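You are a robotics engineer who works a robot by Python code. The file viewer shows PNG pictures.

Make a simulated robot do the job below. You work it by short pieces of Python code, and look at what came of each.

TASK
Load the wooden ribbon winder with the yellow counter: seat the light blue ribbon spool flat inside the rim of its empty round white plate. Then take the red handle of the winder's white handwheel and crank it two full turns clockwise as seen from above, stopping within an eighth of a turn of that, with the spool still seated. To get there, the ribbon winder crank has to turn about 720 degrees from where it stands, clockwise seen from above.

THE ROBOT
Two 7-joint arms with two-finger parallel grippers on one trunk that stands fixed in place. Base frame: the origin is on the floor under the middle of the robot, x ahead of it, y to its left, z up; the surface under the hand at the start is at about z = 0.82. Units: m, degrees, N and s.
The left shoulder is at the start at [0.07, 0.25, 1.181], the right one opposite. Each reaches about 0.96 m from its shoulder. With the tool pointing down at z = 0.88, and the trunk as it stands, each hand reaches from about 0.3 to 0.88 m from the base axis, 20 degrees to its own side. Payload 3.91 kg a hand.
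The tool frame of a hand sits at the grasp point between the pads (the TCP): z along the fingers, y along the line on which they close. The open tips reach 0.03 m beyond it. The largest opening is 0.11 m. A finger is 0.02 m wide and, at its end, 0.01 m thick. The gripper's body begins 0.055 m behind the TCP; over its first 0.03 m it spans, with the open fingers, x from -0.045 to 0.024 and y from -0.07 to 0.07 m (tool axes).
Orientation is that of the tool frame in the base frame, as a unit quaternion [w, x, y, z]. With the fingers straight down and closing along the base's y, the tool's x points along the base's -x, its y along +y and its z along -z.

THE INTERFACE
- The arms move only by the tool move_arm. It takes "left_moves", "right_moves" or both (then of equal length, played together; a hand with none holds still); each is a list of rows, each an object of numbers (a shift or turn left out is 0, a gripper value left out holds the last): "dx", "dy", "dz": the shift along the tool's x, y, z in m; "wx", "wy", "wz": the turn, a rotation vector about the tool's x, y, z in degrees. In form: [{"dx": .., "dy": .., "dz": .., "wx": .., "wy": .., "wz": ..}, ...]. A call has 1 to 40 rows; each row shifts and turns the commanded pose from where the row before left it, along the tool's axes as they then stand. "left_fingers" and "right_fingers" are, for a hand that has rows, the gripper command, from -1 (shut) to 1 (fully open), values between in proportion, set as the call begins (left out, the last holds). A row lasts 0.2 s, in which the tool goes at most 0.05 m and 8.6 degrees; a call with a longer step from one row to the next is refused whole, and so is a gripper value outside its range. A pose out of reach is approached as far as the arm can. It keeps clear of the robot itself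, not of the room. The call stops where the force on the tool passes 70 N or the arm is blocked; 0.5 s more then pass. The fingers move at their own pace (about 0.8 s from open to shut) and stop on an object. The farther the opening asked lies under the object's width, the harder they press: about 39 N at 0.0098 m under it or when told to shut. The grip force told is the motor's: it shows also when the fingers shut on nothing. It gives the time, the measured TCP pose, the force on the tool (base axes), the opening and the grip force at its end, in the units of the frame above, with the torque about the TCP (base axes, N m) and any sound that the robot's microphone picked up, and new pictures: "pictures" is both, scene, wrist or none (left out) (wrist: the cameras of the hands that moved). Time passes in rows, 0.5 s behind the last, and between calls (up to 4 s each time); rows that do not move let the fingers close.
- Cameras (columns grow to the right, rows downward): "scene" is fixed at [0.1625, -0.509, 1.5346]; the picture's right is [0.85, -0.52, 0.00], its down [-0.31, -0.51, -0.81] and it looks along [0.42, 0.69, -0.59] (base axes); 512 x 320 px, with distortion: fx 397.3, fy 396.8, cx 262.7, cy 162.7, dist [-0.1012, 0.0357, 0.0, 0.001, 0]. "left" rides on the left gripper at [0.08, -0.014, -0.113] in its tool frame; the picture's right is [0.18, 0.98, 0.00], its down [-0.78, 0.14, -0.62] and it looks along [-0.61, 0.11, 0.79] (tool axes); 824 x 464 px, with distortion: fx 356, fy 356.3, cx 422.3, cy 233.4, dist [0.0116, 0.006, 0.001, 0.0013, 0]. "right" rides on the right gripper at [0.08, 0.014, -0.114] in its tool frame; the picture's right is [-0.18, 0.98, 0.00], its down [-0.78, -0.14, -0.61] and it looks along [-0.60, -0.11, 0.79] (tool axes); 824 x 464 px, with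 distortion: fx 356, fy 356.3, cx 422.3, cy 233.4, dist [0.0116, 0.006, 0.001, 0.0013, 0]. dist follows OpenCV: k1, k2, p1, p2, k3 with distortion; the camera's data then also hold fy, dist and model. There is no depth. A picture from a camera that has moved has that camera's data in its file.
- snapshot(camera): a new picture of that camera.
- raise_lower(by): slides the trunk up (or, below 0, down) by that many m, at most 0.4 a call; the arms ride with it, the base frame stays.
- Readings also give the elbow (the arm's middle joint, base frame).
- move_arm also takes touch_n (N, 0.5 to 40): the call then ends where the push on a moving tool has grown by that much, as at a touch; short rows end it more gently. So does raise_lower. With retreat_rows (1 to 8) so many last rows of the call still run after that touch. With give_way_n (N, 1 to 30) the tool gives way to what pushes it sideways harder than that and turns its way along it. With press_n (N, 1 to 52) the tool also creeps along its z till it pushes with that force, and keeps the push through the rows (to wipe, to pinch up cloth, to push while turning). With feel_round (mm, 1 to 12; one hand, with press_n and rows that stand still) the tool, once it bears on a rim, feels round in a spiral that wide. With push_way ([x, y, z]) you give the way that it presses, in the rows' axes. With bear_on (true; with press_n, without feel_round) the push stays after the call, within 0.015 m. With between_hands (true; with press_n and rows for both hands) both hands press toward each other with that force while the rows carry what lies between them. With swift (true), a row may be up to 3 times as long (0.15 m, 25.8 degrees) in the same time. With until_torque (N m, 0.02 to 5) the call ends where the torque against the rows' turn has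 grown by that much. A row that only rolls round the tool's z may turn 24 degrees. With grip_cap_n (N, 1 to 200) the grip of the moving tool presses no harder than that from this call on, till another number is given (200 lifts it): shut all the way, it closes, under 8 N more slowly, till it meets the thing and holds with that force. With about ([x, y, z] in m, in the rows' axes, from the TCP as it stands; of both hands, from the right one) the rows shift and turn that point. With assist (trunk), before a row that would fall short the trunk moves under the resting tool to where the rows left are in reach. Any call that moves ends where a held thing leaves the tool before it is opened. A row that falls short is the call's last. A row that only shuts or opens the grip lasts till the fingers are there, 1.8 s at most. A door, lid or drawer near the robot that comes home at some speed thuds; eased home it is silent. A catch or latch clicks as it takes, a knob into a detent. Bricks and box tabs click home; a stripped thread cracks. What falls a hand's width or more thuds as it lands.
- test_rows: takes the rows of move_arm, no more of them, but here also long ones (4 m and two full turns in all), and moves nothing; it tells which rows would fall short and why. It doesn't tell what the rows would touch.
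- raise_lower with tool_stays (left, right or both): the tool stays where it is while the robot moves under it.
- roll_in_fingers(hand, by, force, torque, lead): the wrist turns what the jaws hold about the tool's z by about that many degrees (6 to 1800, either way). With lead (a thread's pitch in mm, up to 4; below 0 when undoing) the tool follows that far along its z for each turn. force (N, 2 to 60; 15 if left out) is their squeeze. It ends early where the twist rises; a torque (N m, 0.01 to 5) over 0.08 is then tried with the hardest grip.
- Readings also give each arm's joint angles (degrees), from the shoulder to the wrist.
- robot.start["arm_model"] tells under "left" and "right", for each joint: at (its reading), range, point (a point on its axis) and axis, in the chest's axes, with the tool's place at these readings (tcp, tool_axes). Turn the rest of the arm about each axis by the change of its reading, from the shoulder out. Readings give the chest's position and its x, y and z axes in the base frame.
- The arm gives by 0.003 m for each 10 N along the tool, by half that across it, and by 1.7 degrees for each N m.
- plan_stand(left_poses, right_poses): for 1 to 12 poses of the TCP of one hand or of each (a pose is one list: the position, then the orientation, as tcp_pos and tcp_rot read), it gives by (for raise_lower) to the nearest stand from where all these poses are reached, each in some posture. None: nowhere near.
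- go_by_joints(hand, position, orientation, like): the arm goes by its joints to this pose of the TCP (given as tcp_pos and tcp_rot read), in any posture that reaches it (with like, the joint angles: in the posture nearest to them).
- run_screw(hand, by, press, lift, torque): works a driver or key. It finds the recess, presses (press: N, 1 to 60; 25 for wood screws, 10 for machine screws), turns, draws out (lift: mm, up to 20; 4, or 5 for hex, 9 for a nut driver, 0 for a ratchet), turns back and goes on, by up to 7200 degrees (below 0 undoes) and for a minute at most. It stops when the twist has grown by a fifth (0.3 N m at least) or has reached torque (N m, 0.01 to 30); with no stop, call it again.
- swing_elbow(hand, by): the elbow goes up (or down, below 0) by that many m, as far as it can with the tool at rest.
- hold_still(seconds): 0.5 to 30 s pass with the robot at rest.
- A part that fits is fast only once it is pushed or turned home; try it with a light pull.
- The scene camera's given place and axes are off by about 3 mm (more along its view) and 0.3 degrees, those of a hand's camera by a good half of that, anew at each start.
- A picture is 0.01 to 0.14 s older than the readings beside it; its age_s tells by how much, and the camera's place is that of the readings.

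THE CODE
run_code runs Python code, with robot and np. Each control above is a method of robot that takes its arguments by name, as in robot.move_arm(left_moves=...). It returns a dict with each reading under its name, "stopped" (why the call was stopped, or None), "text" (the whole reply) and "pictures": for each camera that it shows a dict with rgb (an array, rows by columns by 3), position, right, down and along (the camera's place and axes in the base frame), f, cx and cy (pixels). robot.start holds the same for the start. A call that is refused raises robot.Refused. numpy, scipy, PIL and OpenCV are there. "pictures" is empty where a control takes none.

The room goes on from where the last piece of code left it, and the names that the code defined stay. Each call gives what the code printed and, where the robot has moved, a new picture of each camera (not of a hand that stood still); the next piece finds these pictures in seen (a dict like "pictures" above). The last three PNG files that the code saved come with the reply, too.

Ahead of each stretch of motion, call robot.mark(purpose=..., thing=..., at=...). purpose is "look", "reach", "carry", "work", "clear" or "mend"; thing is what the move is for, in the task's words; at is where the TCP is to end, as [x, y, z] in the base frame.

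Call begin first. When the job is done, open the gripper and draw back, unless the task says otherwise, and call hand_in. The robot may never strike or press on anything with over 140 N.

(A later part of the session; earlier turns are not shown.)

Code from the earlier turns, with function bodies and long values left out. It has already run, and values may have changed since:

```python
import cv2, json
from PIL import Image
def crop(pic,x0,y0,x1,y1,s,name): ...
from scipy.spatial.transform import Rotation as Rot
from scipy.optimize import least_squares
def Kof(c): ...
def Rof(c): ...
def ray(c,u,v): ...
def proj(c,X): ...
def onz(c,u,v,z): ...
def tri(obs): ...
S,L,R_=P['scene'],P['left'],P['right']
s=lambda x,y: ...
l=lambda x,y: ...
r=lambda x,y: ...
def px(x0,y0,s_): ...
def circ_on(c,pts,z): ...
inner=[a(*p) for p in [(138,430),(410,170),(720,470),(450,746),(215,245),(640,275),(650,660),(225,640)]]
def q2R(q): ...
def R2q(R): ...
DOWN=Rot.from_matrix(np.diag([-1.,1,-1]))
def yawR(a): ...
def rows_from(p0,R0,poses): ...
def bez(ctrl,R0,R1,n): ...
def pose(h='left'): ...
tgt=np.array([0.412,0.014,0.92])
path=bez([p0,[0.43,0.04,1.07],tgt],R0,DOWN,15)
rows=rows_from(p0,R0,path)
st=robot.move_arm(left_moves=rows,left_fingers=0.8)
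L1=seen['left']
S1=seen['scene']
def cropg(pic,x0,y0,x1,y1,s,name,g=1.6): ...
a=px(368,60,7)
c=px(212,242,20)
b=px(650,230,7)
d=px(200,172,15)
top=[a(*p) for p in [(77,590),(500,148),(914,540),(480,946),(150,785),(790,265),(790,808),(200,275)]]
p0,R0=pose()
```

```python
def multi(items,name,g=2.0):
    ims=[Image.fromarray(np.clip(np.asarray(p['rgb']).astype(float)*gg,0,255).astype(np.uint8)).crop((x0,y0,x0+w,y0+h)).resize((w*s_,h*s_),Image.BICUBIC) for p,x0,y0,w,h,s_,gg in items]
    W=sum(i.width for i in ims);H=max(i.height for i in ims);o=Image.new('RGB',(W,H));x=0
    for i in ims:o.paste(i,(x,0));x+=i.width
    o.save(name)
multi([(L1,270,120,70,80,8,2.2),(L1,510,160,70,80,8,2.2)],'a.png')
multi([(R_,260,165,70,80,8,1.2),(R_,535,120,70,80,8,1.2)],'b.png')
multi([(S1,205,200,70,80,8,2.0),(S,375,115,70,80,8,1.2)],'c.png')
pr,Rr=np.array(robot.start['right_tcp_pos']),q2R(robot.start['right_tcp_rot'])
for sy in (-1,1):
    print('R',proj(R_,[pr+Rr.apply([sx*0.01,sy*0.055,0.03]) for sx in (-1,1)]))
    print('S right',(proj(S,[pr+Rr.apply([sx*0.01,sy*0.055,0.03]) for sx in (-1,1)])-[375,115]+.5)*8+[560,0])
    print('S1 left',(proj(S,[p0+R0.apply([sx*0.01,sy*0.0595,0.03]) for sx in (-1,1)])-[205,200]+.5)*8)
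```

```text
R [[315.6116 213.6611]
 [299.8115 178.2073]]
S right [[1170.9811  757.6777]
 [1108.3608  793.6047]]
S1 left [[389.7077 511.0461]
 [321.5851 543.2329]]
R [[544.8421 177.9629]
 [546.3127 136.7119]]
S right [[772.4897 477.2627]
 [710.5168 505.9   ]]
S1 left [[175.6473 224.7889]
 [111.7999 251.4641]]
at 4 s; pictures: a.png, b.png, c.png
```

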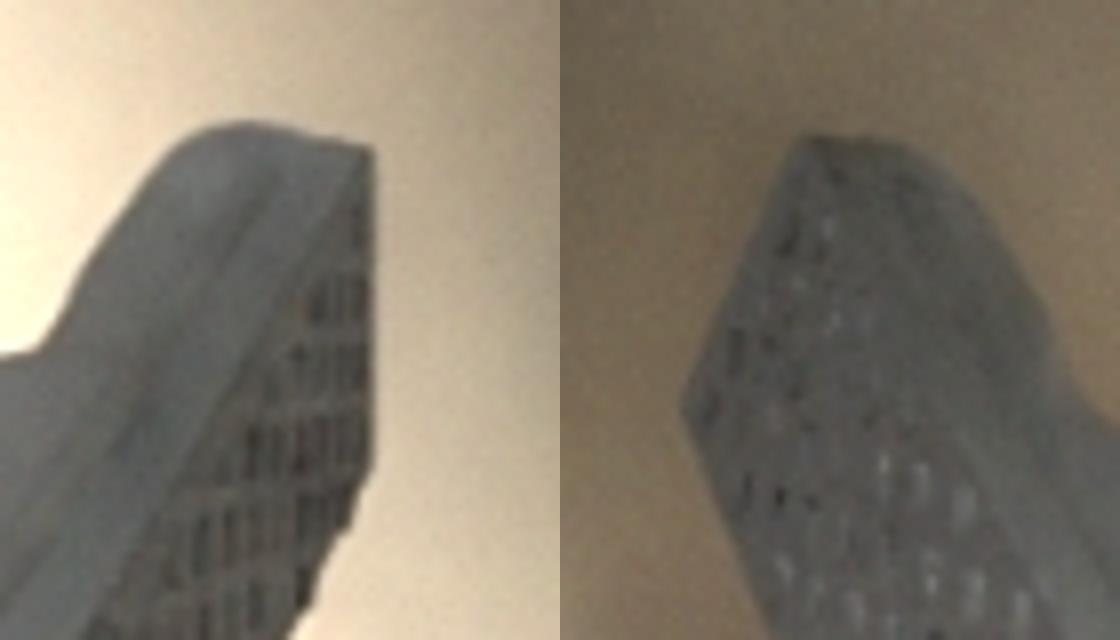

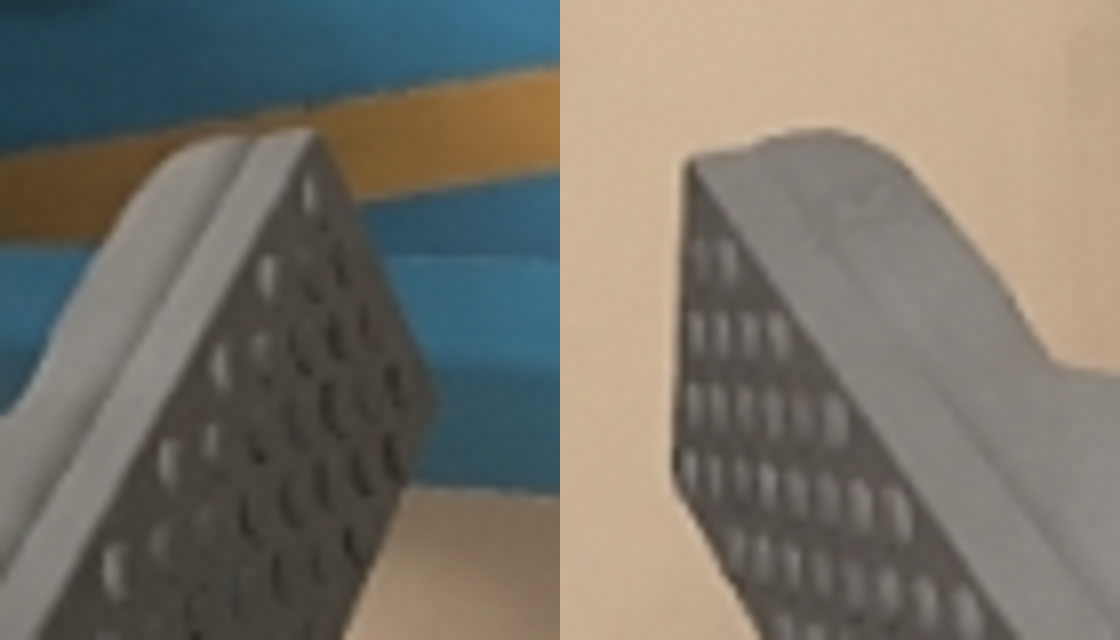

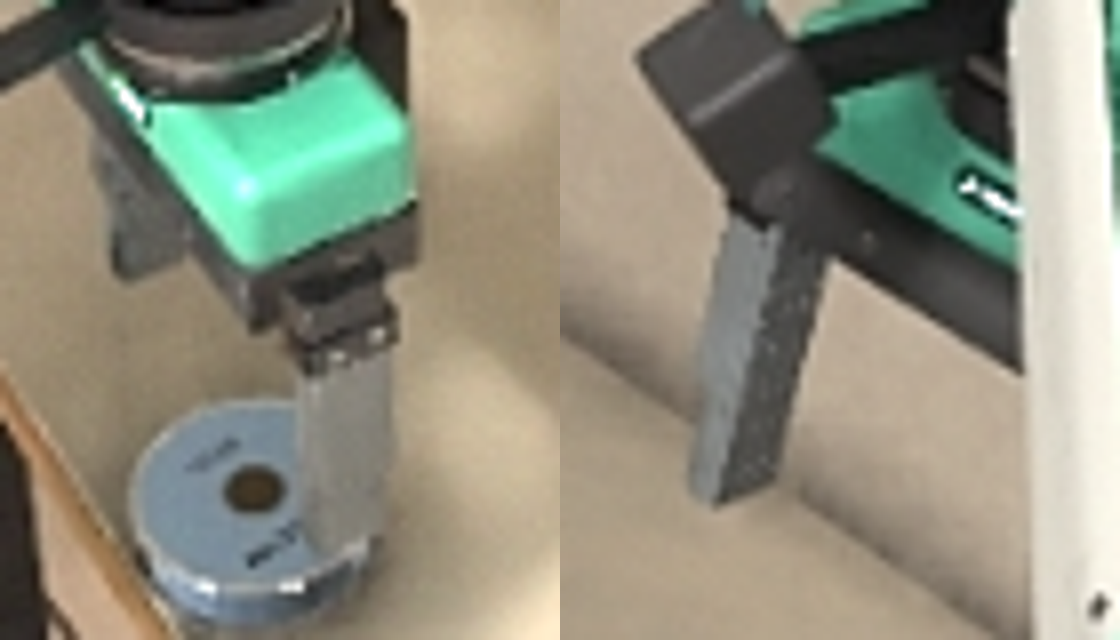

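```python
def adj(c,e):
    R=Rof(c);R2=Rot.from_rotvec(e[3:]).as_matrix()@R
    o=dict(c);o['position']=np.array(c['position'])+R.T@e[:3];o['right'],o['down'],o['along']=R2
    return o
f1=px(270,120,8);f2=lambda x,y:px(510,160,8)(x-560,y);g1=px(260,165,8);g2=lambda x,y:px(535,120,8)(x-560,y);h1=px(205,200,8);h2=lambda x,y:px(375,115,8)(x-560,y)
p1,R1=pose()
TL=lambda *v:p1+R1.apply(v);TR=lambda *v:pr+Rr.apply(v)
known=[('L',L1,f1(374,148),TL(.01,-.0495,.03),1.5),('L',L1,f1(376,465),TL(-.01,-.0495,.03),1.5),('L',L1,f2(802,137),TL(.01,.0495,.03),1.5),('L',L1,f2(680,410),TL(-.01,.0495,.03),1.5),
('R',R_,g1(315,129),TR(.01,-.055,.03),1.5),('R',R_,g1(440,403),TR(-.01,-.055,.03),1.5),('R',R_,g2(688,160),TR(.01,.055,.03),1.5),('R',R_,g2(671,478),TR(-.01,.055,.03),1.5),
('S',S,h2(717,506),TR(.01,.055,.03),1),('S',S,h2(777,483),TR(-.01,.055,.03),1),('S',S,h1(127,281),TL(.01,.0495,.03),1),('S',S,h1(186,254),TL(-.01,.0495,.03),1),('S',S,h1(325,556),TL(.01,-.0595,.03),1.5)]
w=lambda n,t:(n,t[0],t[1:])
pts={'handle':[w('S',s(873,300)),w('L',l(80,362)),w('R',r(645,365))],
'button':[w('S',s(669,228)),w('L',l(672,409))],
'plate':[('S',S,px(255,140,18)(427,366)),('L',L,px(340,65,9)(429,458))],
'c1':[w('S',s(376,184)),w('L',l(1188,260))],'c2':[w('S',s(567,113)),w('L',l(1128,572))],'c3':[w('S',s(764,560)),w('L',l(168,56))],'c4':[w('S',s(977,462)),w('R',r(128,545))],
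'blue':[('L',L1,a(491,588)),('S',S,c(498,385))],'pink':[('L',L1,b(512,440)),('S',S,d(303,247))]}
def BA(extra=None):
    names=list(pts)
    X0=np.concatenate([tri([(c_,*uv) for n,c_,uv in pts[k]])[0] for k in names])
    sig=np.array([.003,.003,.005,.005,.005,.005]+[.002,.002,.003,.003,.003,.003]*2)
    def res(x):
        E={'S':x[:6],'L':x[6:12],'R':x[12:18]};X=dict(zip(names,x[18:].reshape(-1,3)))
        o=list(x[:18]/sig)
        for n,c_,uv,Xk,sg in known:o+=list((proj(adj(c_,E[n]),Xk)[0]-uv)/sg)
        for k in names:
            for n,c_,uv in pts[k]:o+=list((proj(adj(c_,E[n]),X[k])[0]-uv)/(0.4 if n=='S' else 0.8))
        o+=[(X['blue'][2]-X['pink'][2])/.001]+[(X[k][2]-X['c1'][2])/.001 for k in('c2','c3','c4')]
        return o
    f=least_squares(res,np.r_[np.zeros(18),X0],x_scale=0.003)
    x=f.x;print('cost',f.cost,len(f.fun));print(np.round(f.fun,1))
    return {'S':x[:6],'L':x[6:12],'R':x[12:18]},dict(zip(names,x[18:].reshape(-1,3)))
E,X=BA()
print(E);[print(k,v) for k,v in X.items()]
L1a=adj(L1,E['L'])
f=circ_on(L1a,top,X['blue'][2])[0];print(f)
bot=[a(*p) for p in [(480,86),(380,100),(660,118),(225,192),(780,210)]]
print(least_squares(lambda zz:[np.linalg.norm(onz(L1a,*p,zz[0])[:2]-f[:2])-f[2] for p in bot],[0.81]).x)
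print(circ_on(adj(L,E['L']),inner,X['plate'][2]))
```

```text
cost 11.155551738900442 86
[-0.2  0.3  1.  -0.6 -0.3 -0.4 -1.8  1.   0.8  0.1  0.1  0.8 -0.2 -0.6
  0.9 -0.   0.2  0.1  0.2 -0.1  0.   0.9 -0.3 -0.7 -0.6  0.6  0.2 -0.4
  0.5  0.7 -0.4 -1.  -0.2  0.4 -0.2  0.3  0.1 -0.4 -0.4  0.3  0.3  0.2
 -0.4 -0.2 -0.9  1.2 -0.4  0.7  0.3  0.3  0.2 -0.1  0.1 -0.2 -0.7  0.3
 -0.3  0.5  0.5 -1.1 -0.1 -0.6  0.5 -0.1  0.2 -0.4  0.4  0.4  0.4 -0.2
 -0.2 -0.7 -0.4 -0.2  0.  -0.2  0.3 -0.3  0.1 -0.   0.2  0.1 -0.   0.1
  0.6 -0.1]
{'S': array([-0.0006,  0.001 ,  0.005 , -0.0029, -0.0015, -0.0021]), 'L': array([-0.0037,  0.002 ,  0.0023,  0.0003,  0.0003,  0.0025]), 'R': array([-0.0005, -0.0013,  0.0026, -0.    ,  0.0006,  0.0003])}
handle [0.7019 0.0423 0.9333]
button [0.7073 0.1827 0.8795]
plate [0.7005 0.287  0.8437]
c1 [0.644  0.3405 0.8327]
c2 [0.7603 0.3417 0.8327]
c3 [0.6445 0.0242 0.8333]
c4 [0.7612 0.0252 0.8325]
blue [0.4165 0.0207 0.8374]
pink [0.4982 0.2672 0.8374]
[0.4166 0.0206 0.0346]
[0.8182]
(array([0.7019, 0.2877, 0.0395]), np.float64(0.00038925196050572163))
at 4 s; pictures: none, as the robot has not moved
```

```python
tgt=np.array([0.4166,0.0206,0.855])
robot.mark(purpose='reach',thing='light blue ribbon spool',at=tgt.tolist())
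p0,R0=pose()
st=robot.move_arm(left_moves=rows_from(p0,R0,bez([p0,[tgt[0],tgt[1],0.90],[tgt[0],tgt[1],0.885],tgt],R0,R0,5)))
print(st['left_tcp_pos'],st['left_force'],st['stopped'])
if st['stopped'] is None and np.linalg.norm(np.array(st['left_tcp_pos'])-tgt)<0.003 and np.linalg.norm(st['left_force'])<3:
    st=robot.move_arm(left_moves=[{}],left_fingers=-1,grip_cap_n=15)
print(st['text'])
```

```text
[0.4166, 0.0201, 0.8566] [0.4, -0.3, 0.2] None
clock: 7.6
left_tcp_pos: [0.4167, 0.02, 0.8571]
left_tcp_rot: [-0.001, 0.0, 1.0, 0.001]
left_force: [-0.3, 0.5, 2.8]
left_mean force: [-0.13, 0.16, 0.38]
left_ft_torque: [-0.08, 0.0, 0.01]
left_gripper_width: 0.0672
left_gripper_force: 13.5
left_joint angles: [78.4, 22.9, -99.7, 118.0, 73.7, -82.7, 96.9]
left_elbow: [0.439, 0.3873, 1.1014]
right_tcp_pos: [0.6579, -0.2152, 1.1276]
right_tcp_rot: [-0.001, 0.0, 1.0, 0.0]
right_force: [0.8, -0.2, -0.2]
right_mean force: [-0.19, 0.0, -0.24]
right_ft_torque: [0.02, -0.03, -0.02]
right_gripper_width: 0.1101
right_gripper_force: 0.0
right_joint angles: [85.7, 32.7, -61.6, 83.5, 82.7, -115.3, 48.3]
right_elbow: [0.4201, -0.4518, 1.1663]
left joints allow a turn about the tool's z of: [270.0, -80.0]
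trunk travel left (down, up): [-0.616, 0.324]
chest position: [0.0051, -0.001, 1.1798]
chest axes: [[1.0, 0.0, -0.0043], [0.0, 1.0, 0.0006], [0.0043, -0.0006, 1.0]]
at 8 s; pictures: scene, left
```

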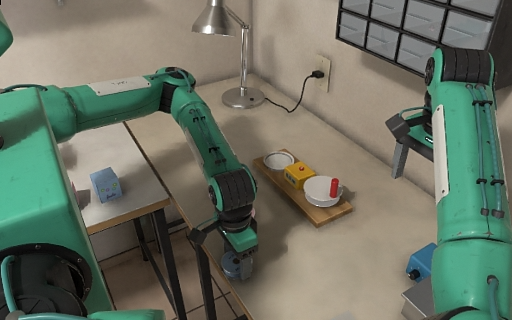

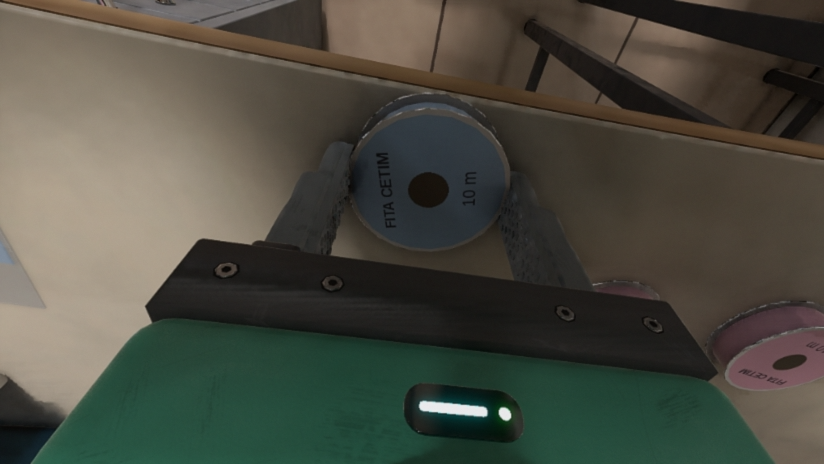

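```python
L2=seen['left'];p2,R2=pose()
def circle(c,r_,z,n=60):
    t=np.linspace(0,2*np.pi,n,endpoint=False);return np.c_[c[0]+r_*np.cos(t),c[1]+r_*np.sin(t),np.full(n,z)]
def overlay(pic,e,sets,x0,y0,x1,y1,s_,name,g=2.0):
    im=np.array(Image.fromarray(np.clip(np.asarray(pic['rgb']).astype(float)*g,0,255).astype(np.uint8)).crop((x0,y0,x1,y1)).resize((int((x1-x0)*s_),int((y1-y0)*s_)),Image.BICUBIC))
    cols=[(255,0,0),(0,255,0),(0,0,255),(255,255,0),(0,255,255)]
    for i,Q in enumerate(sets):
        for u,v in proj(adj(pic,e),Q):
            cv2.circle(im,(int(round((u-x0+.5)*s_-.5)),int(round((v-y0+.5)*s_-.5))),2,cols[i%5],-1)
    Image.fromarray(im).save(name)
overlay(L2,E['L'],[circle(p2,.0346,.8374),circle(p2,.0346,.8182),circle(p2,.0087,.8374,20)],310,80,550,265,5,'a.png',2.5)
```

```text
at 8 s; pictures: a.png
```

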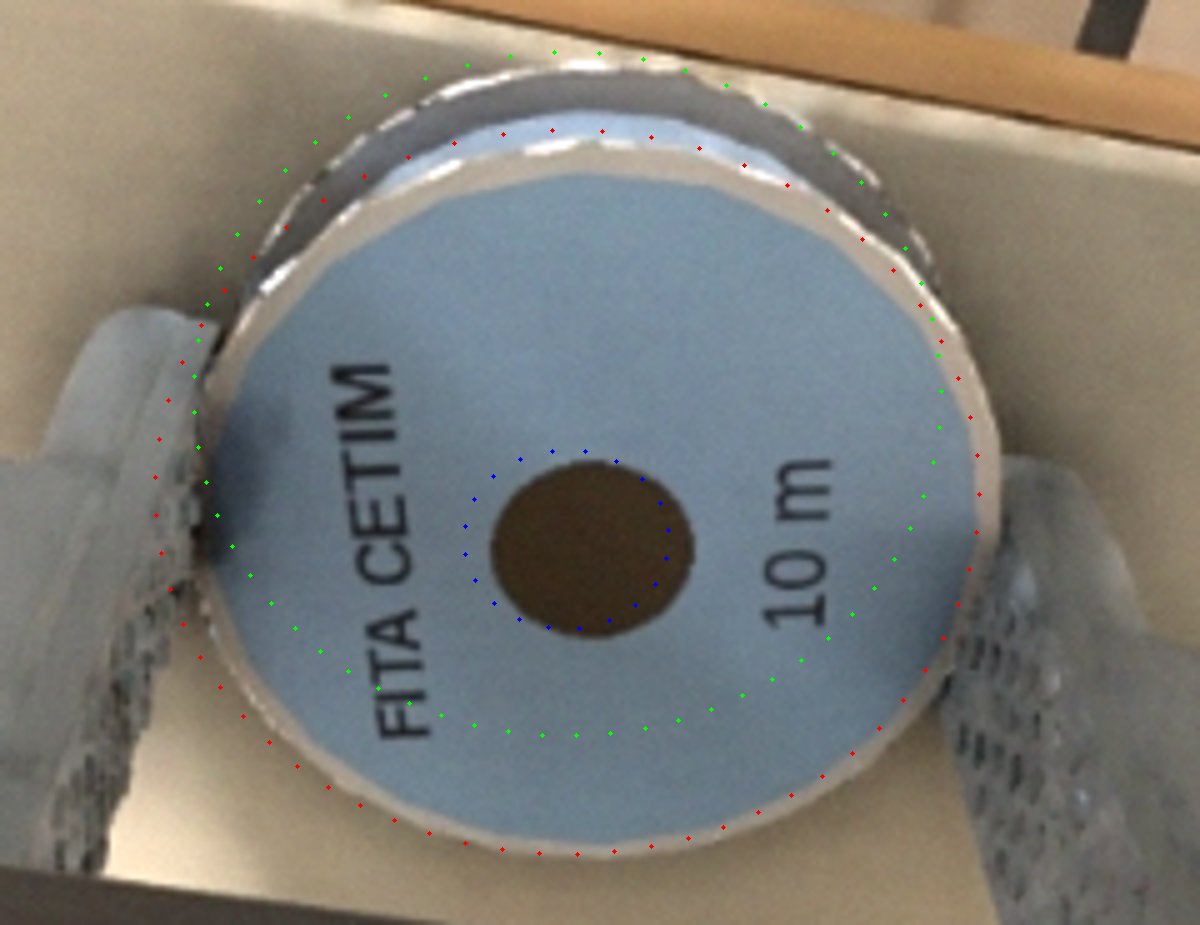

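```python
tgt=np.array([0.7010,0.2860,0.905])
robot.mark(purpose='carry',thing='light blue ribbon spool',at=tgt.tolist())
p0,R0=pose()
path=bez([p0,p0+[0,0,0.14],[0.58,0.22,0.99],tgt+[0,0,0.10],tgt],R0,R0,17)
for p,_ in path:print(p)
st=robot.move_arm(left_moves=rows_from(p0,R0,path))
print(st['text'])
```

```text
[0.4171 0.0205 0.8679]
[0.4195 0.0233 0.885 ]
[0.4261 0.0312 0.9058]
[0.4385 0.0455 0.9267]
[0.4563 0.0655 0.9446]
[0.4782 0.0893 0.9587]
[0.5031 0.1155 0.9693]
[0.53   0.1427 0.9767]
[0.5581 0.1699 0.9811]
[0.5866 0.1964 0.9827]
[0.6148 0.2212 0.9812]
[0.6418 0.2435 0.9762]
[0.6661 0.2624 0.9667]
[0.6854 0.2761 0.9516]
[0.6966 0.2834 0.9327]
[0.7004 0.2857 0.9158]
[0.701 0.286 0.905]
clock: 12.1
left_tcp_pos: [0.6996, 0.2845, 0.9031]
left_tcp_rot: [-0.001, 0.0, 1.0, 0.001]
left_force: [0.5, 0.0, -0.3]
left_ft_torque: [0.01, -0.01, -0.01]
left_gripper_width: 0.0672
left_gripper_force: 13.6
left_joint angles: [83.4, 39.3, -91.6, 75.7, 86.5, -83.1, 36.6]
left_elbow: [0.3926, 0.4875, 1.1424]
right_tcp_pos: [0.6593, -0.2133, 1.1271]
right_tcp_rot: [-0.001, 0.0, 1.0, -0.001]
right_force: [-0.1, -0.1, -0.2]
right_ft_torque: [-0.02, -0.01, 0.01]
right_gripper_width: 0.1101
right_gripper_force: 0.1
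right_joint angles: [85.7, 32.8, -61.6, 83.7, 82.8, -115.3, 48.3]
right_elbow: [0.4154, -0.4533, 1.1634]
left joints allow a turn about the tool's z of: [200.0, -130.0]
trunk travel left (down, up): [-0.616, 0.324]
chest position: [0.0049, 0.0004, 1.1804]
chest axes: [[1.0, 0.0, -0.0047], [0.0, 1.0, -0.0002], [0.0047, 0.0002, 1.0]]
at 12 s; pictures: scene, left
```

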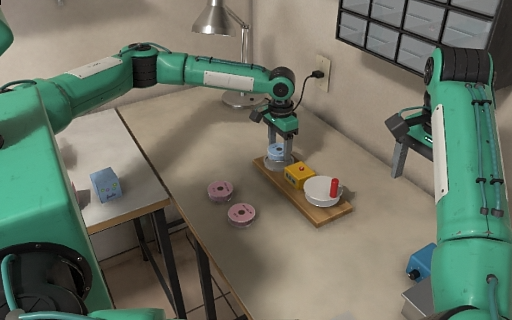

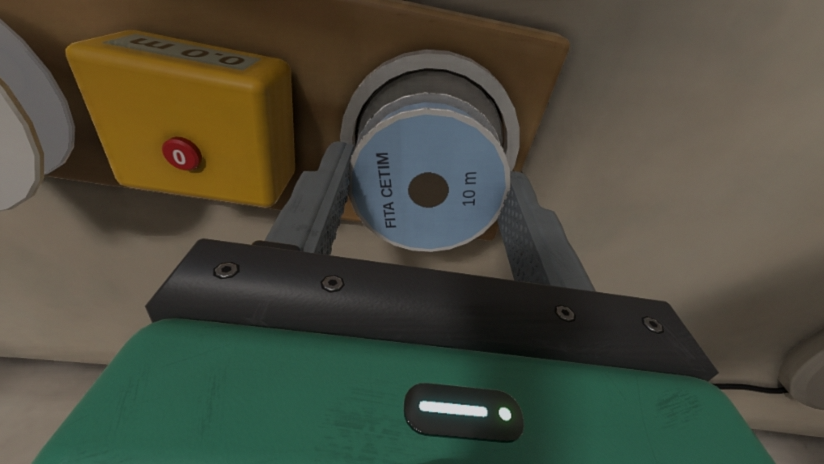

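```python
L3=seen['left'];p3,R3=pose()
overlay(L3,E['L'],[circle([.7019,.2877],.0395,.8437),circle([.7019,.2877],.0465,.8437),X['c1'][None]],320,20,590,200,4.5,'a.png',2.3)
overlay(L3,E['L'],[X['button'][None]],0,0,310,230,4,'b.png',2)
```

```text
at 12 s; pictures: a.png, b.png
```

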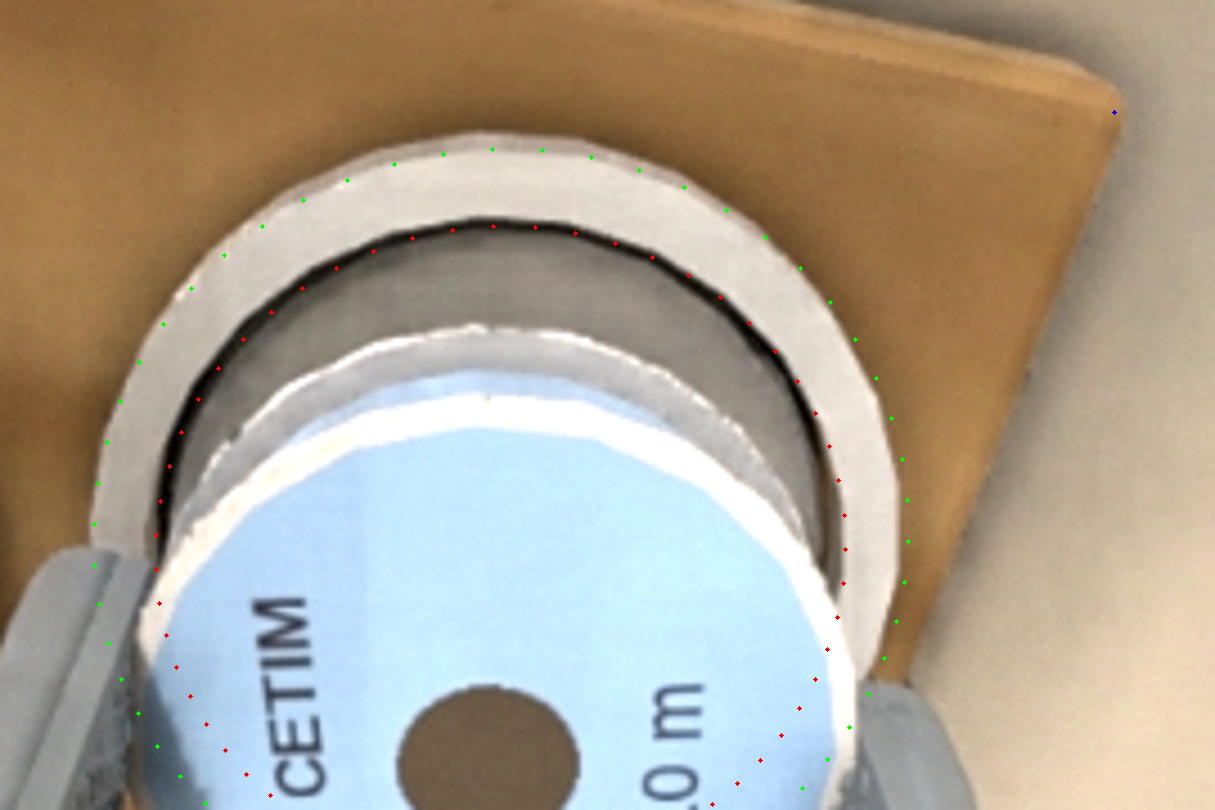

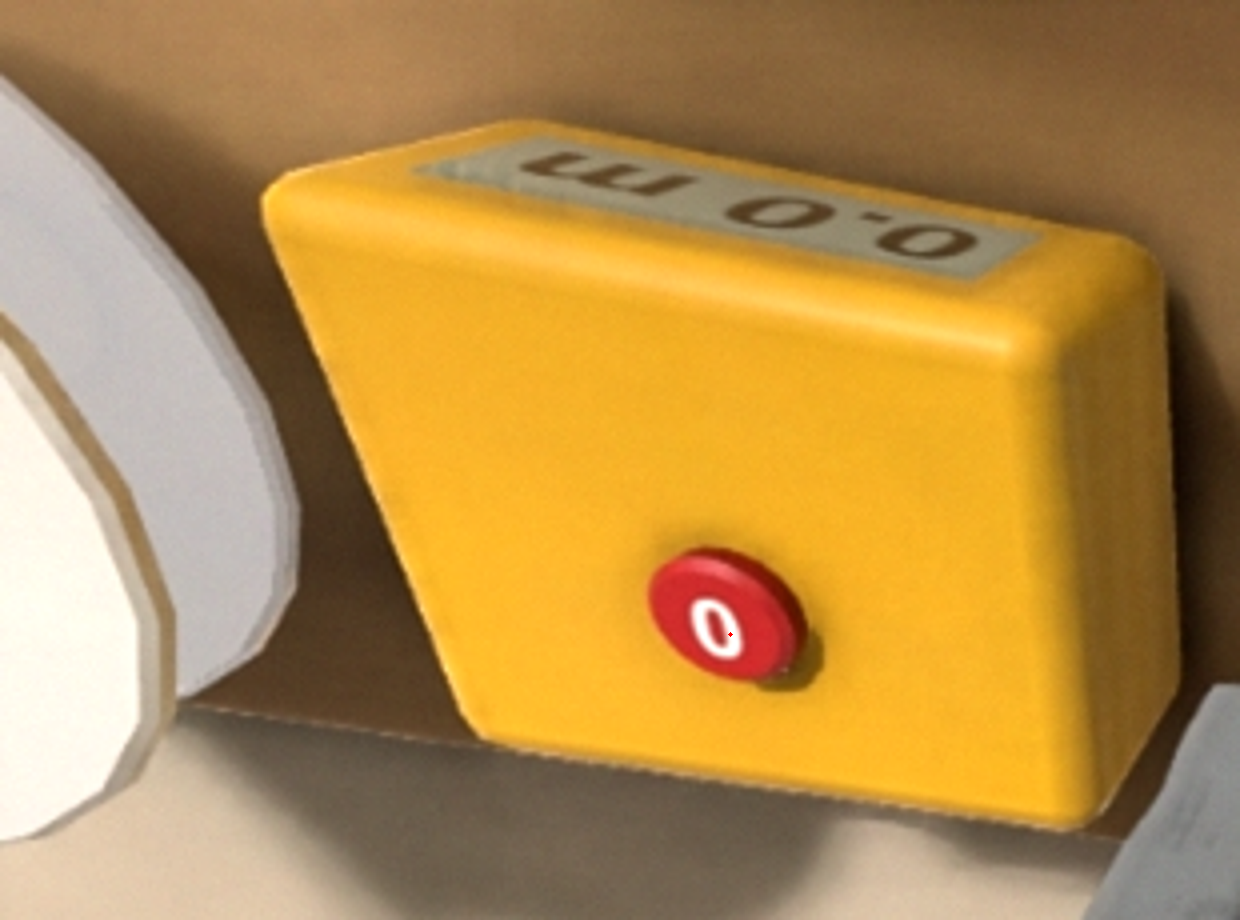

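```python
robot.mark(purpose='carry',thing='light blue ribbon spool',at=[0.7005,0.2845,0.878])
p0,R0=pose()
zs=[0.898,0.893,0.888,0.884,0.881,0.879,0.8775,0.876,0.8745,0.873,0.8715]
st=robot.move_arm(left_moves=rows_from(p0,R0,[([0.7005,0.2845,z],R0) for z in zs]),touch_n=3)
print(st['text'])
```

```text
clock: 14.4
left_tcp_pos: [0.7022, 0.285, 0.8798]
left_tcp_rot: [-0.001, 0.0, 1.0, 0.0]
left_force: [0.1, 0.3, 0.6]
left_ft_torque: [-0.02, -0.04, 0.02]
left_gripper_width: 0.0672
left_gripper_force: 13.8
left_joint angles: [81.3, 38.8, -91.7, 74.6, 85.3, -81.3, 36.2]
left_elbow: [0.3921, 0.4845, 1.1314]
right_tcp_pos: [0.6593, -0.2134, 1.127]
right_tcp_rot: [-0.001, 0.0, 1.0, -0.001]
right_force: [0.4, -0.7, 0.5]
right_ft_torque: [-0.04, 0.01, -0.01]
right_gripper_width: 0.1101
right_gripper_force: 0.1
right_joint angles: [85.7, 32.8, -61.6, 83.7, 82.8, -115.3, 48.3]
right_elbow: [0.4154, -0.4533, 1.1634]
left joints allow a turn about the tool's z of: [200.0, -130.0]
trunk travel left (down, up): [-0.615, 0.325]
chest position: [0.0048, 0.0003, 1.1803]
chest axes: [[1.0, 0.0, -0.0047], [0.0, 1.0, -0.0002], [0.0047, 0.0002, 1.0]]
stopped in row 9 (left hand): the force on the tool changed by as much as was asked; the commanded pose now lies on the row's line, as far along as the tool got
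at 14 s; pictures: scene, left
```

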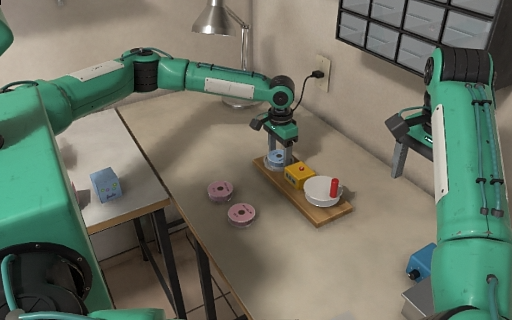

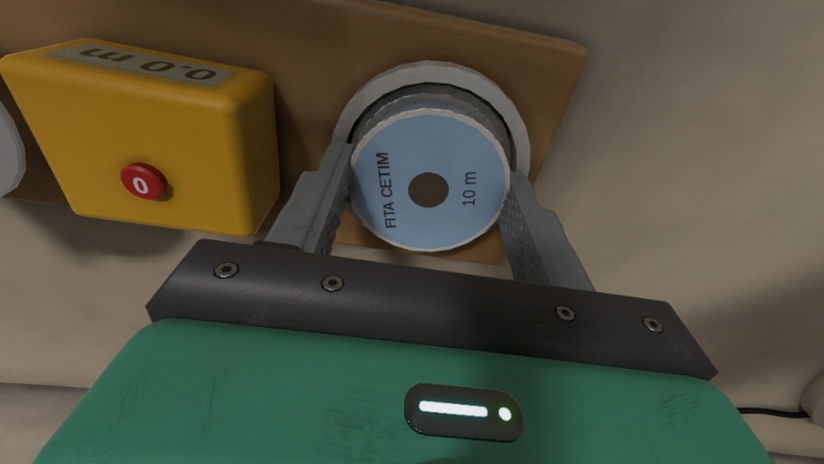

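```python
L4=seen['left'];p4,R4=pose()
overlay(L4,E['L'],[circle([.7012,.2869],.0395,.8437),circle(p4[:2]+[.0007,.0024],.0346,p4[2]-.0389)],320,45,560,265,4.5,'a.png',2.0)
La,Ra,Sa=adj(L,E['L']),adj(R_,E['R']),adj(S,E['S'])
cropg(L,105,30,260,150,8,'b.png',1.4)
k=px(295,165,14)
ws=[k(*p) for p in [(120,300),(180,205),(350,147),(480,165),(640,285),(672,350),(620,445),(400,503),(220,450)]]
wr=[r(*p)[1:] for p in [(630,0),(540,75),(450,165),(405,245),(375,380),(410,485),(530,535),(650,510),(750,467),(900,355),(990,245)]]
wl=[l(*p)[1:] for p in [(150,260),(175,185),(265,154),(340,175),(420,228),(480,305),(503,385),(470,468),(385,491),(300,468),(220,408)]]
for z in (.875,.88,.885,.89):
    print(z,circ_on(Sa,ws,z)[0],circ_on(Ra,wr,z)[0],circ_on(La,wl,z)[0])
```

```text
0.875 [0.7079 0.0888 0.0508] [0.7052 0.0893 0.0507] [0.7058 0.0778 0.0506]
0.88 [0.7037 0.0843 0.0504] [0.7035 0.0853 0.05  ] [0.7037 0.0806 0.05  ]
0.885 [0.6996 0.0797 0.05  ] [0.7018 0.0813 0.0493] [0.7017 0.0834 0.0494]
0.89 [0.6954 0.0752 0.0496] [0.7    0.0773 0.0486] [0.6996 0.0862 0.0487]
at 14 s; pictures: a.png, b.png
```

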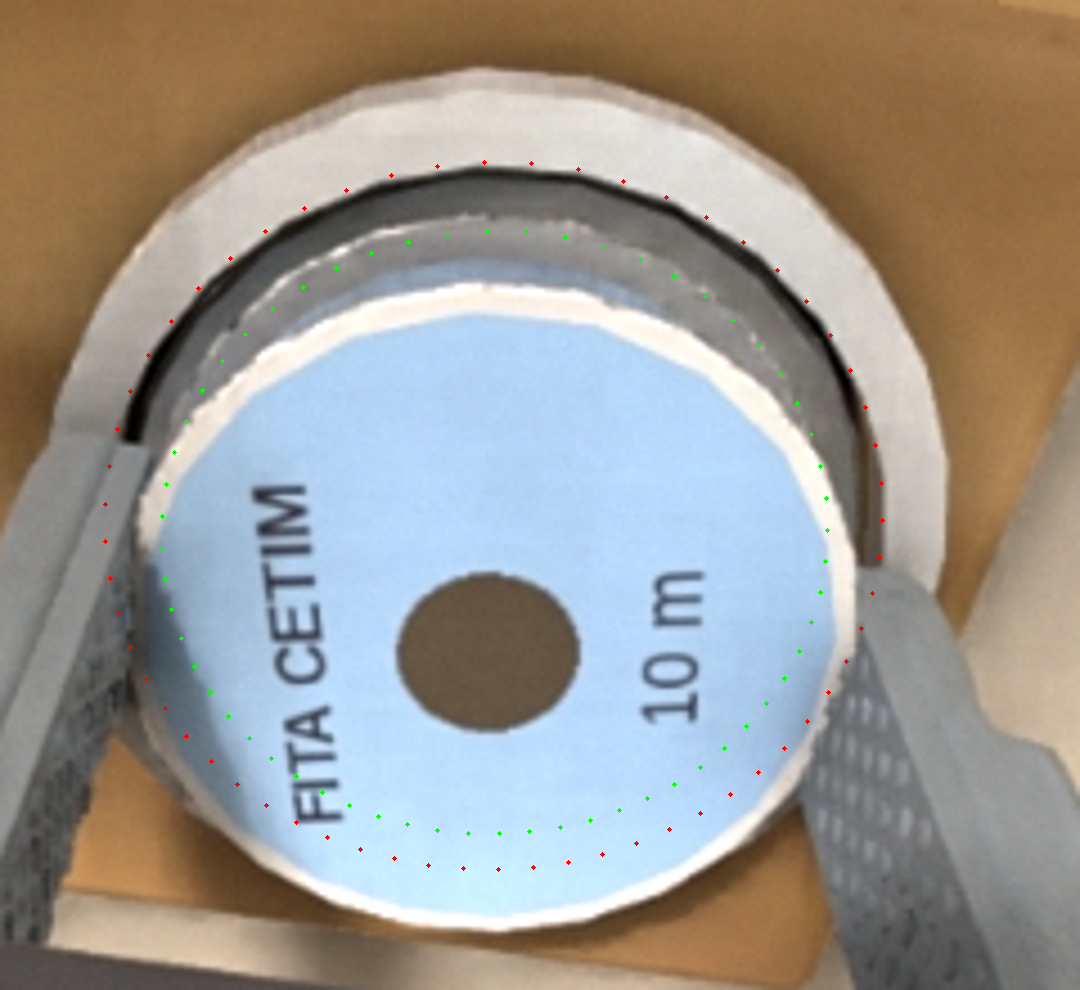

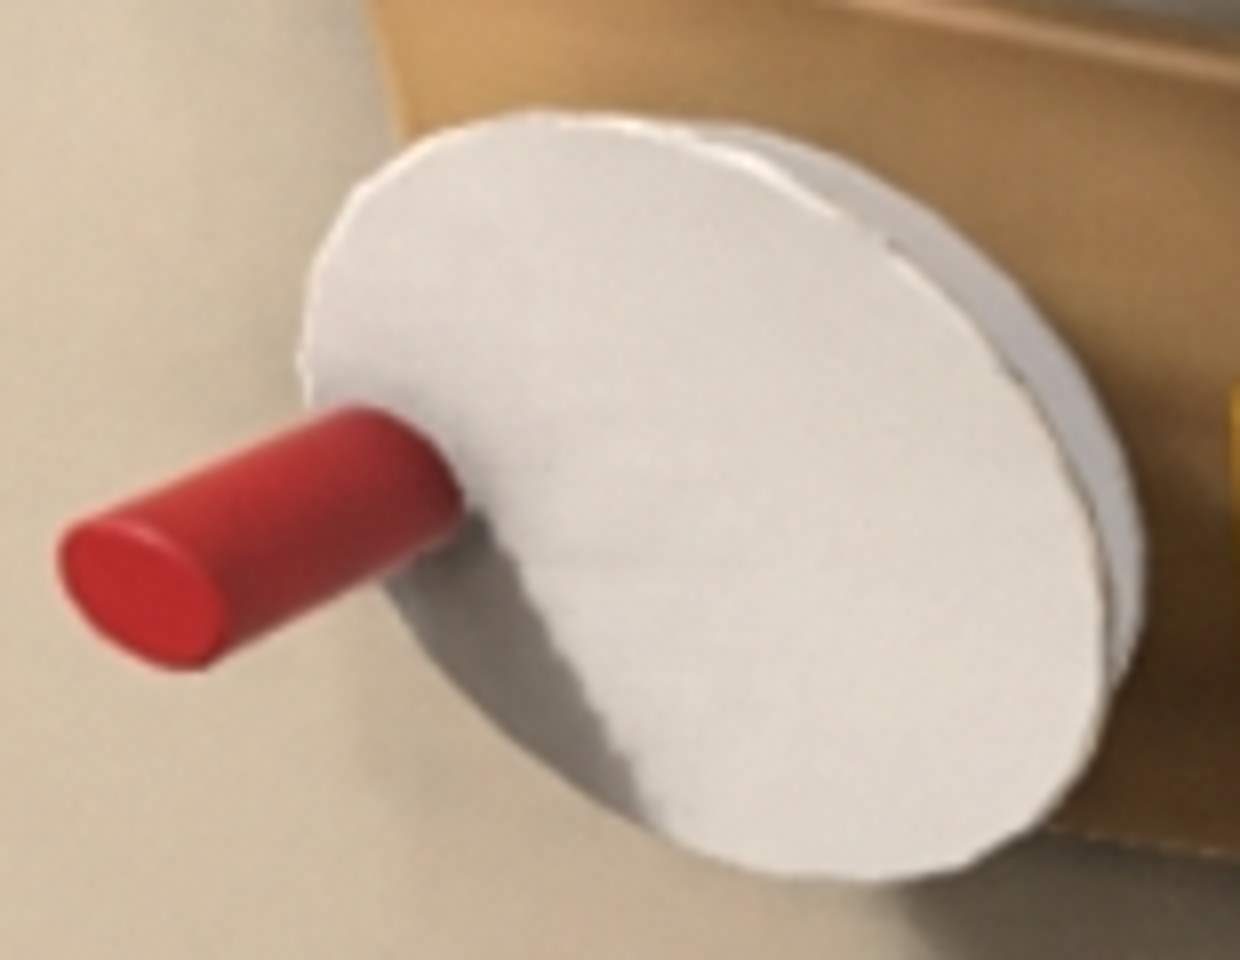

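```python
p0,R0=pose()
robot.mark(purpose='clear',thing='light blue ribbon spool',at=p0.tolist())
st=robot.move_arm(left_moves=[{}],left_fingers=0.6)
print(st['left_gripper_width'],st['stopped'])
if st['left_gripper_width']>0.08:
    tgt=np.array([0.7015,0.041,0.978])
    robot.mark(purpose='reach',thing='red handle of the handwheel',at=tgt.tolist())
    p0,R0=pose()
    path=bez([p0,p0+[0,0,0.15],[0.702,0.17,1.04],tgt+[0,0,0.07],tgt],R0,R0,13)
    for p,_ in path:print(p)
    st=robot.move_arm(left_moves=rows_from(p0,R0,path))
    print(st['text'])
```

```text
0.0881 None
[0.7024 0.2862 0.8902]
[0.7024 0.2844 0.9096]
[0.7024 0.2786 0.9352]
[0.7023 0.2657 0.9637]
[0.7022 0.2431 0.9903]
[0.7021 0.212  1.0106]
[0.702  0.1761 1.0231]
[0.7019 0.1393 1.0285]
[0.7017 0.1043 1.0276]
[0.7016 0.0739 1.0202]
[0.7015 0.052  1.0062]
[0.7015 0.0424 0.9893]
[0.7015 0.041  0.978 ]
clock: 18.6
left_tcp_pos: [0.6989, 0.0408, 0.9781]
left_tcp_rot: [-0.002, 0.0, 1.0, -0.001]
left_force: [-0.6, 0.1, 0.3]
left_ft_torque: [-0.02, -0.01, 0.02]
left_gripper_width: 0.0881
left_gripper_force: 0.1
left_joint angles: [89.2, 14.4, -89.6, 68.7, 89.2, -89.8, 54.2]
left_elbow: [0.4606, 0.3291, 1.1745]
right_tcp_pos: [0.6581, -0.2158, 1.1274]
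right_tcp_rot: [-0.001, 0.0, 1.0, 0.0]
right_force: [-0.7, -0.3, 0.6]
right_ft_torque: [0.01, 0.02, -0.03]
right_gripper_width: 0.1101
right_gripper_force: 0.0
right_joint angles: [85.9, 32.7, -61.5, 83.6, 82.9, -115.5, 48.4]
right_elbow: [0.4145, -0.4513, 1.1662]
left joints allow a turn about the tool's z of: [220.0, -120.0]
trunk travel left (down, up): [-0.615, 0.325]
chest position: [0.006, -0.0007, 1.1769]
chest axes: [[1.0, 0.0, -0.0049], [0.0, 1.0, 0.0006], [0.0049, -0.0006, 1.0]]
at 19 s; pictures: scene, left
```

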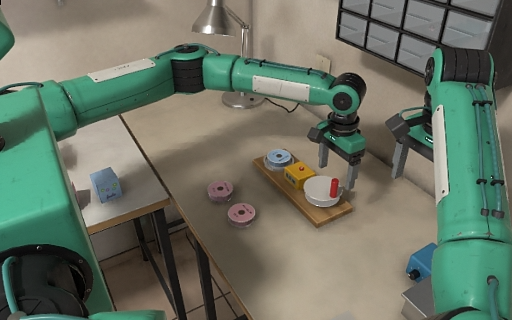

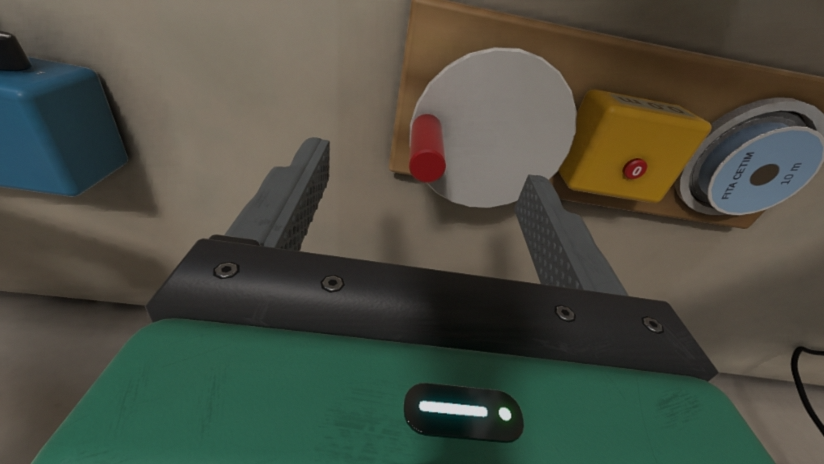

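```python
L5=seen['left'];p5,R5=pose();S5=seen['scene']
overlay(L5,E['L'],[circle([.7025,.0825],.0497,.883),circle([.7019,.0423],.009,.9333,16),circle([.7019,.0423],.009,.883,16)],385,35,595,220,5.5,'a.png',1.5)
overlay(L5,E['L'],[circle([.7012,.2869],.0395,.8437),circle([.7025,.287],.0346,.860)],660,85,824,235,7,'b.png',1.8)
```

```text
at 19 s; pictures: a.png, b.png
```

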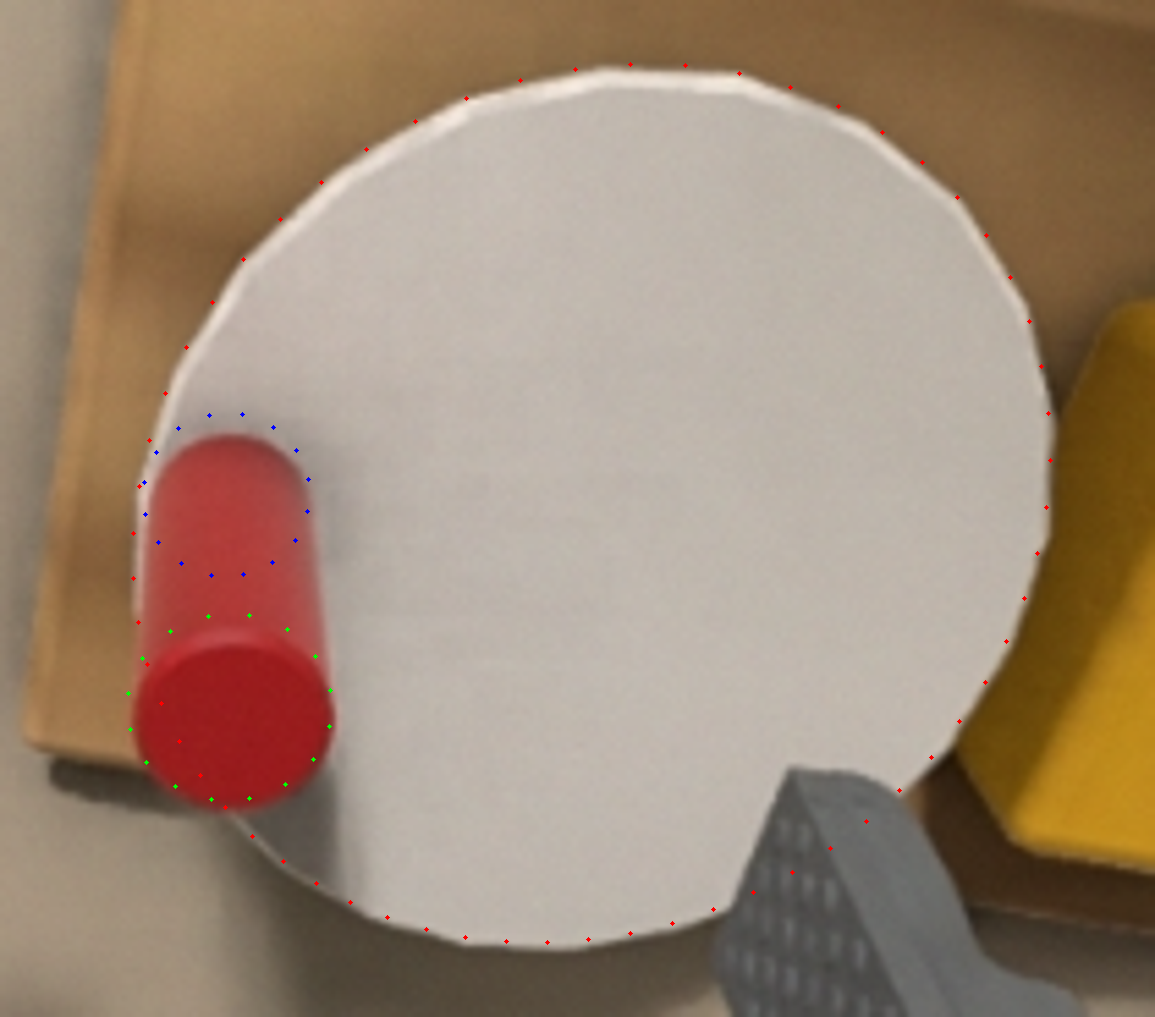

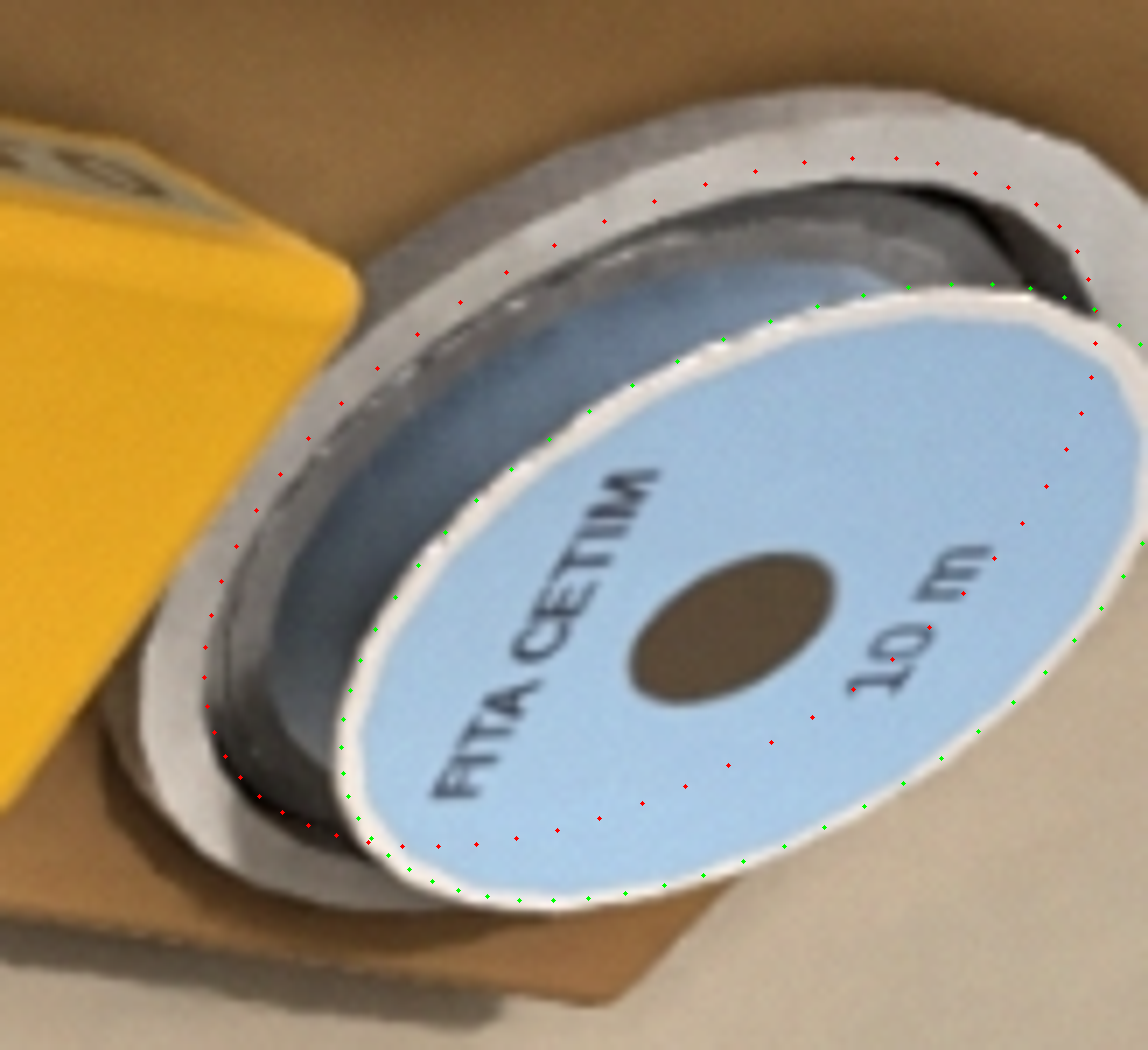

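```python
print(proj(adj(L2,E['L']),[p2+R2.apply([.01,-.0336,.03])]))
tgt=np.array([0.7028,0.0420,0.926])
robot.mark(purpose='reach',thing='red handle of the handwheel',at=tgt.tolist())
p0,R0=pose()
aim=tgt-[0.001,0,0]
st=robot.move_arm(left_moves=rows_from(p0,R0,bez([p0,[aim[0],aim[1],0.955],aim],R0,R0,4)),left_fingers=-0.25)
print(st['left_tcp_pos'],st['left_force'],st['left_gripper_width'],st['stopped'])
if st['stopped'] is None and np.linalg.norm((np.array(st['left_tcp_pos'])-tgt)[:2])<0.002 and np.linalg.norm(st['left_force'])<3:
    st=robot.move_arm(left_moves=[{}],left_fingers=-1,grip_cap_n=15)
print(st['text'])
```

```text
[[348.6271 142.5734]]
[0.703, 0.0419, 0.9261] [-0.3, -0.1, -0.4] 0.0649 None
clock: 22.7
left_tcp_pos: [0.7027, 0.0418, 0.9258]
left_tcp_rot: [-0.002, 0.002, 1.0, -0.001]
left_force: [1.4, -0.3, 0.2]
left_mean force: [0.28, -0.33, -0.09]
left_ft_torque: [-0.42, 0.02, -0.07]
left_gripper_width: 0.0178
left_gripper_force: 15.4
left_joint angles: [84.9, 13.9, -90.4, 67.3, 86.0, -86.5, 53.3]
left_elbow: [0.4604, 0.3257, 1.1428]
right_tcp_pos: [0.6582, -0.216, 1.1273]
right_tcp_rot: [-0.001, 0.0, 1.0, 0.0]
right_force: [-0.1, 0.0, 0.4]
right_mean force: [-0.18, 0.04, -0.01]
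right_ft_torque: [0.02, 0.04, -0.02]
right_gripper_width: 0.1101
right_gripper_force: 0.1
right_joint angles: [85.9, 32.7, -61.5, 83.6, 82.9, -115.5, 48.4]
right_elbow: [0.4145, -0.4513, 1.1662]
left joints allow a turn about the tool's z of: [220.0, -120.0]
trunk travel left (down, up): [-0.615, 0.325]
chest position: [0.0063, -0.0009, 1.1768]
chest axes: [[1.0, -0.0001, -0.005], [0.0001, 1.0, 0.0008], [0.005, -0.0008, 1.0]]
at 23 s; pictures: scene, left
```

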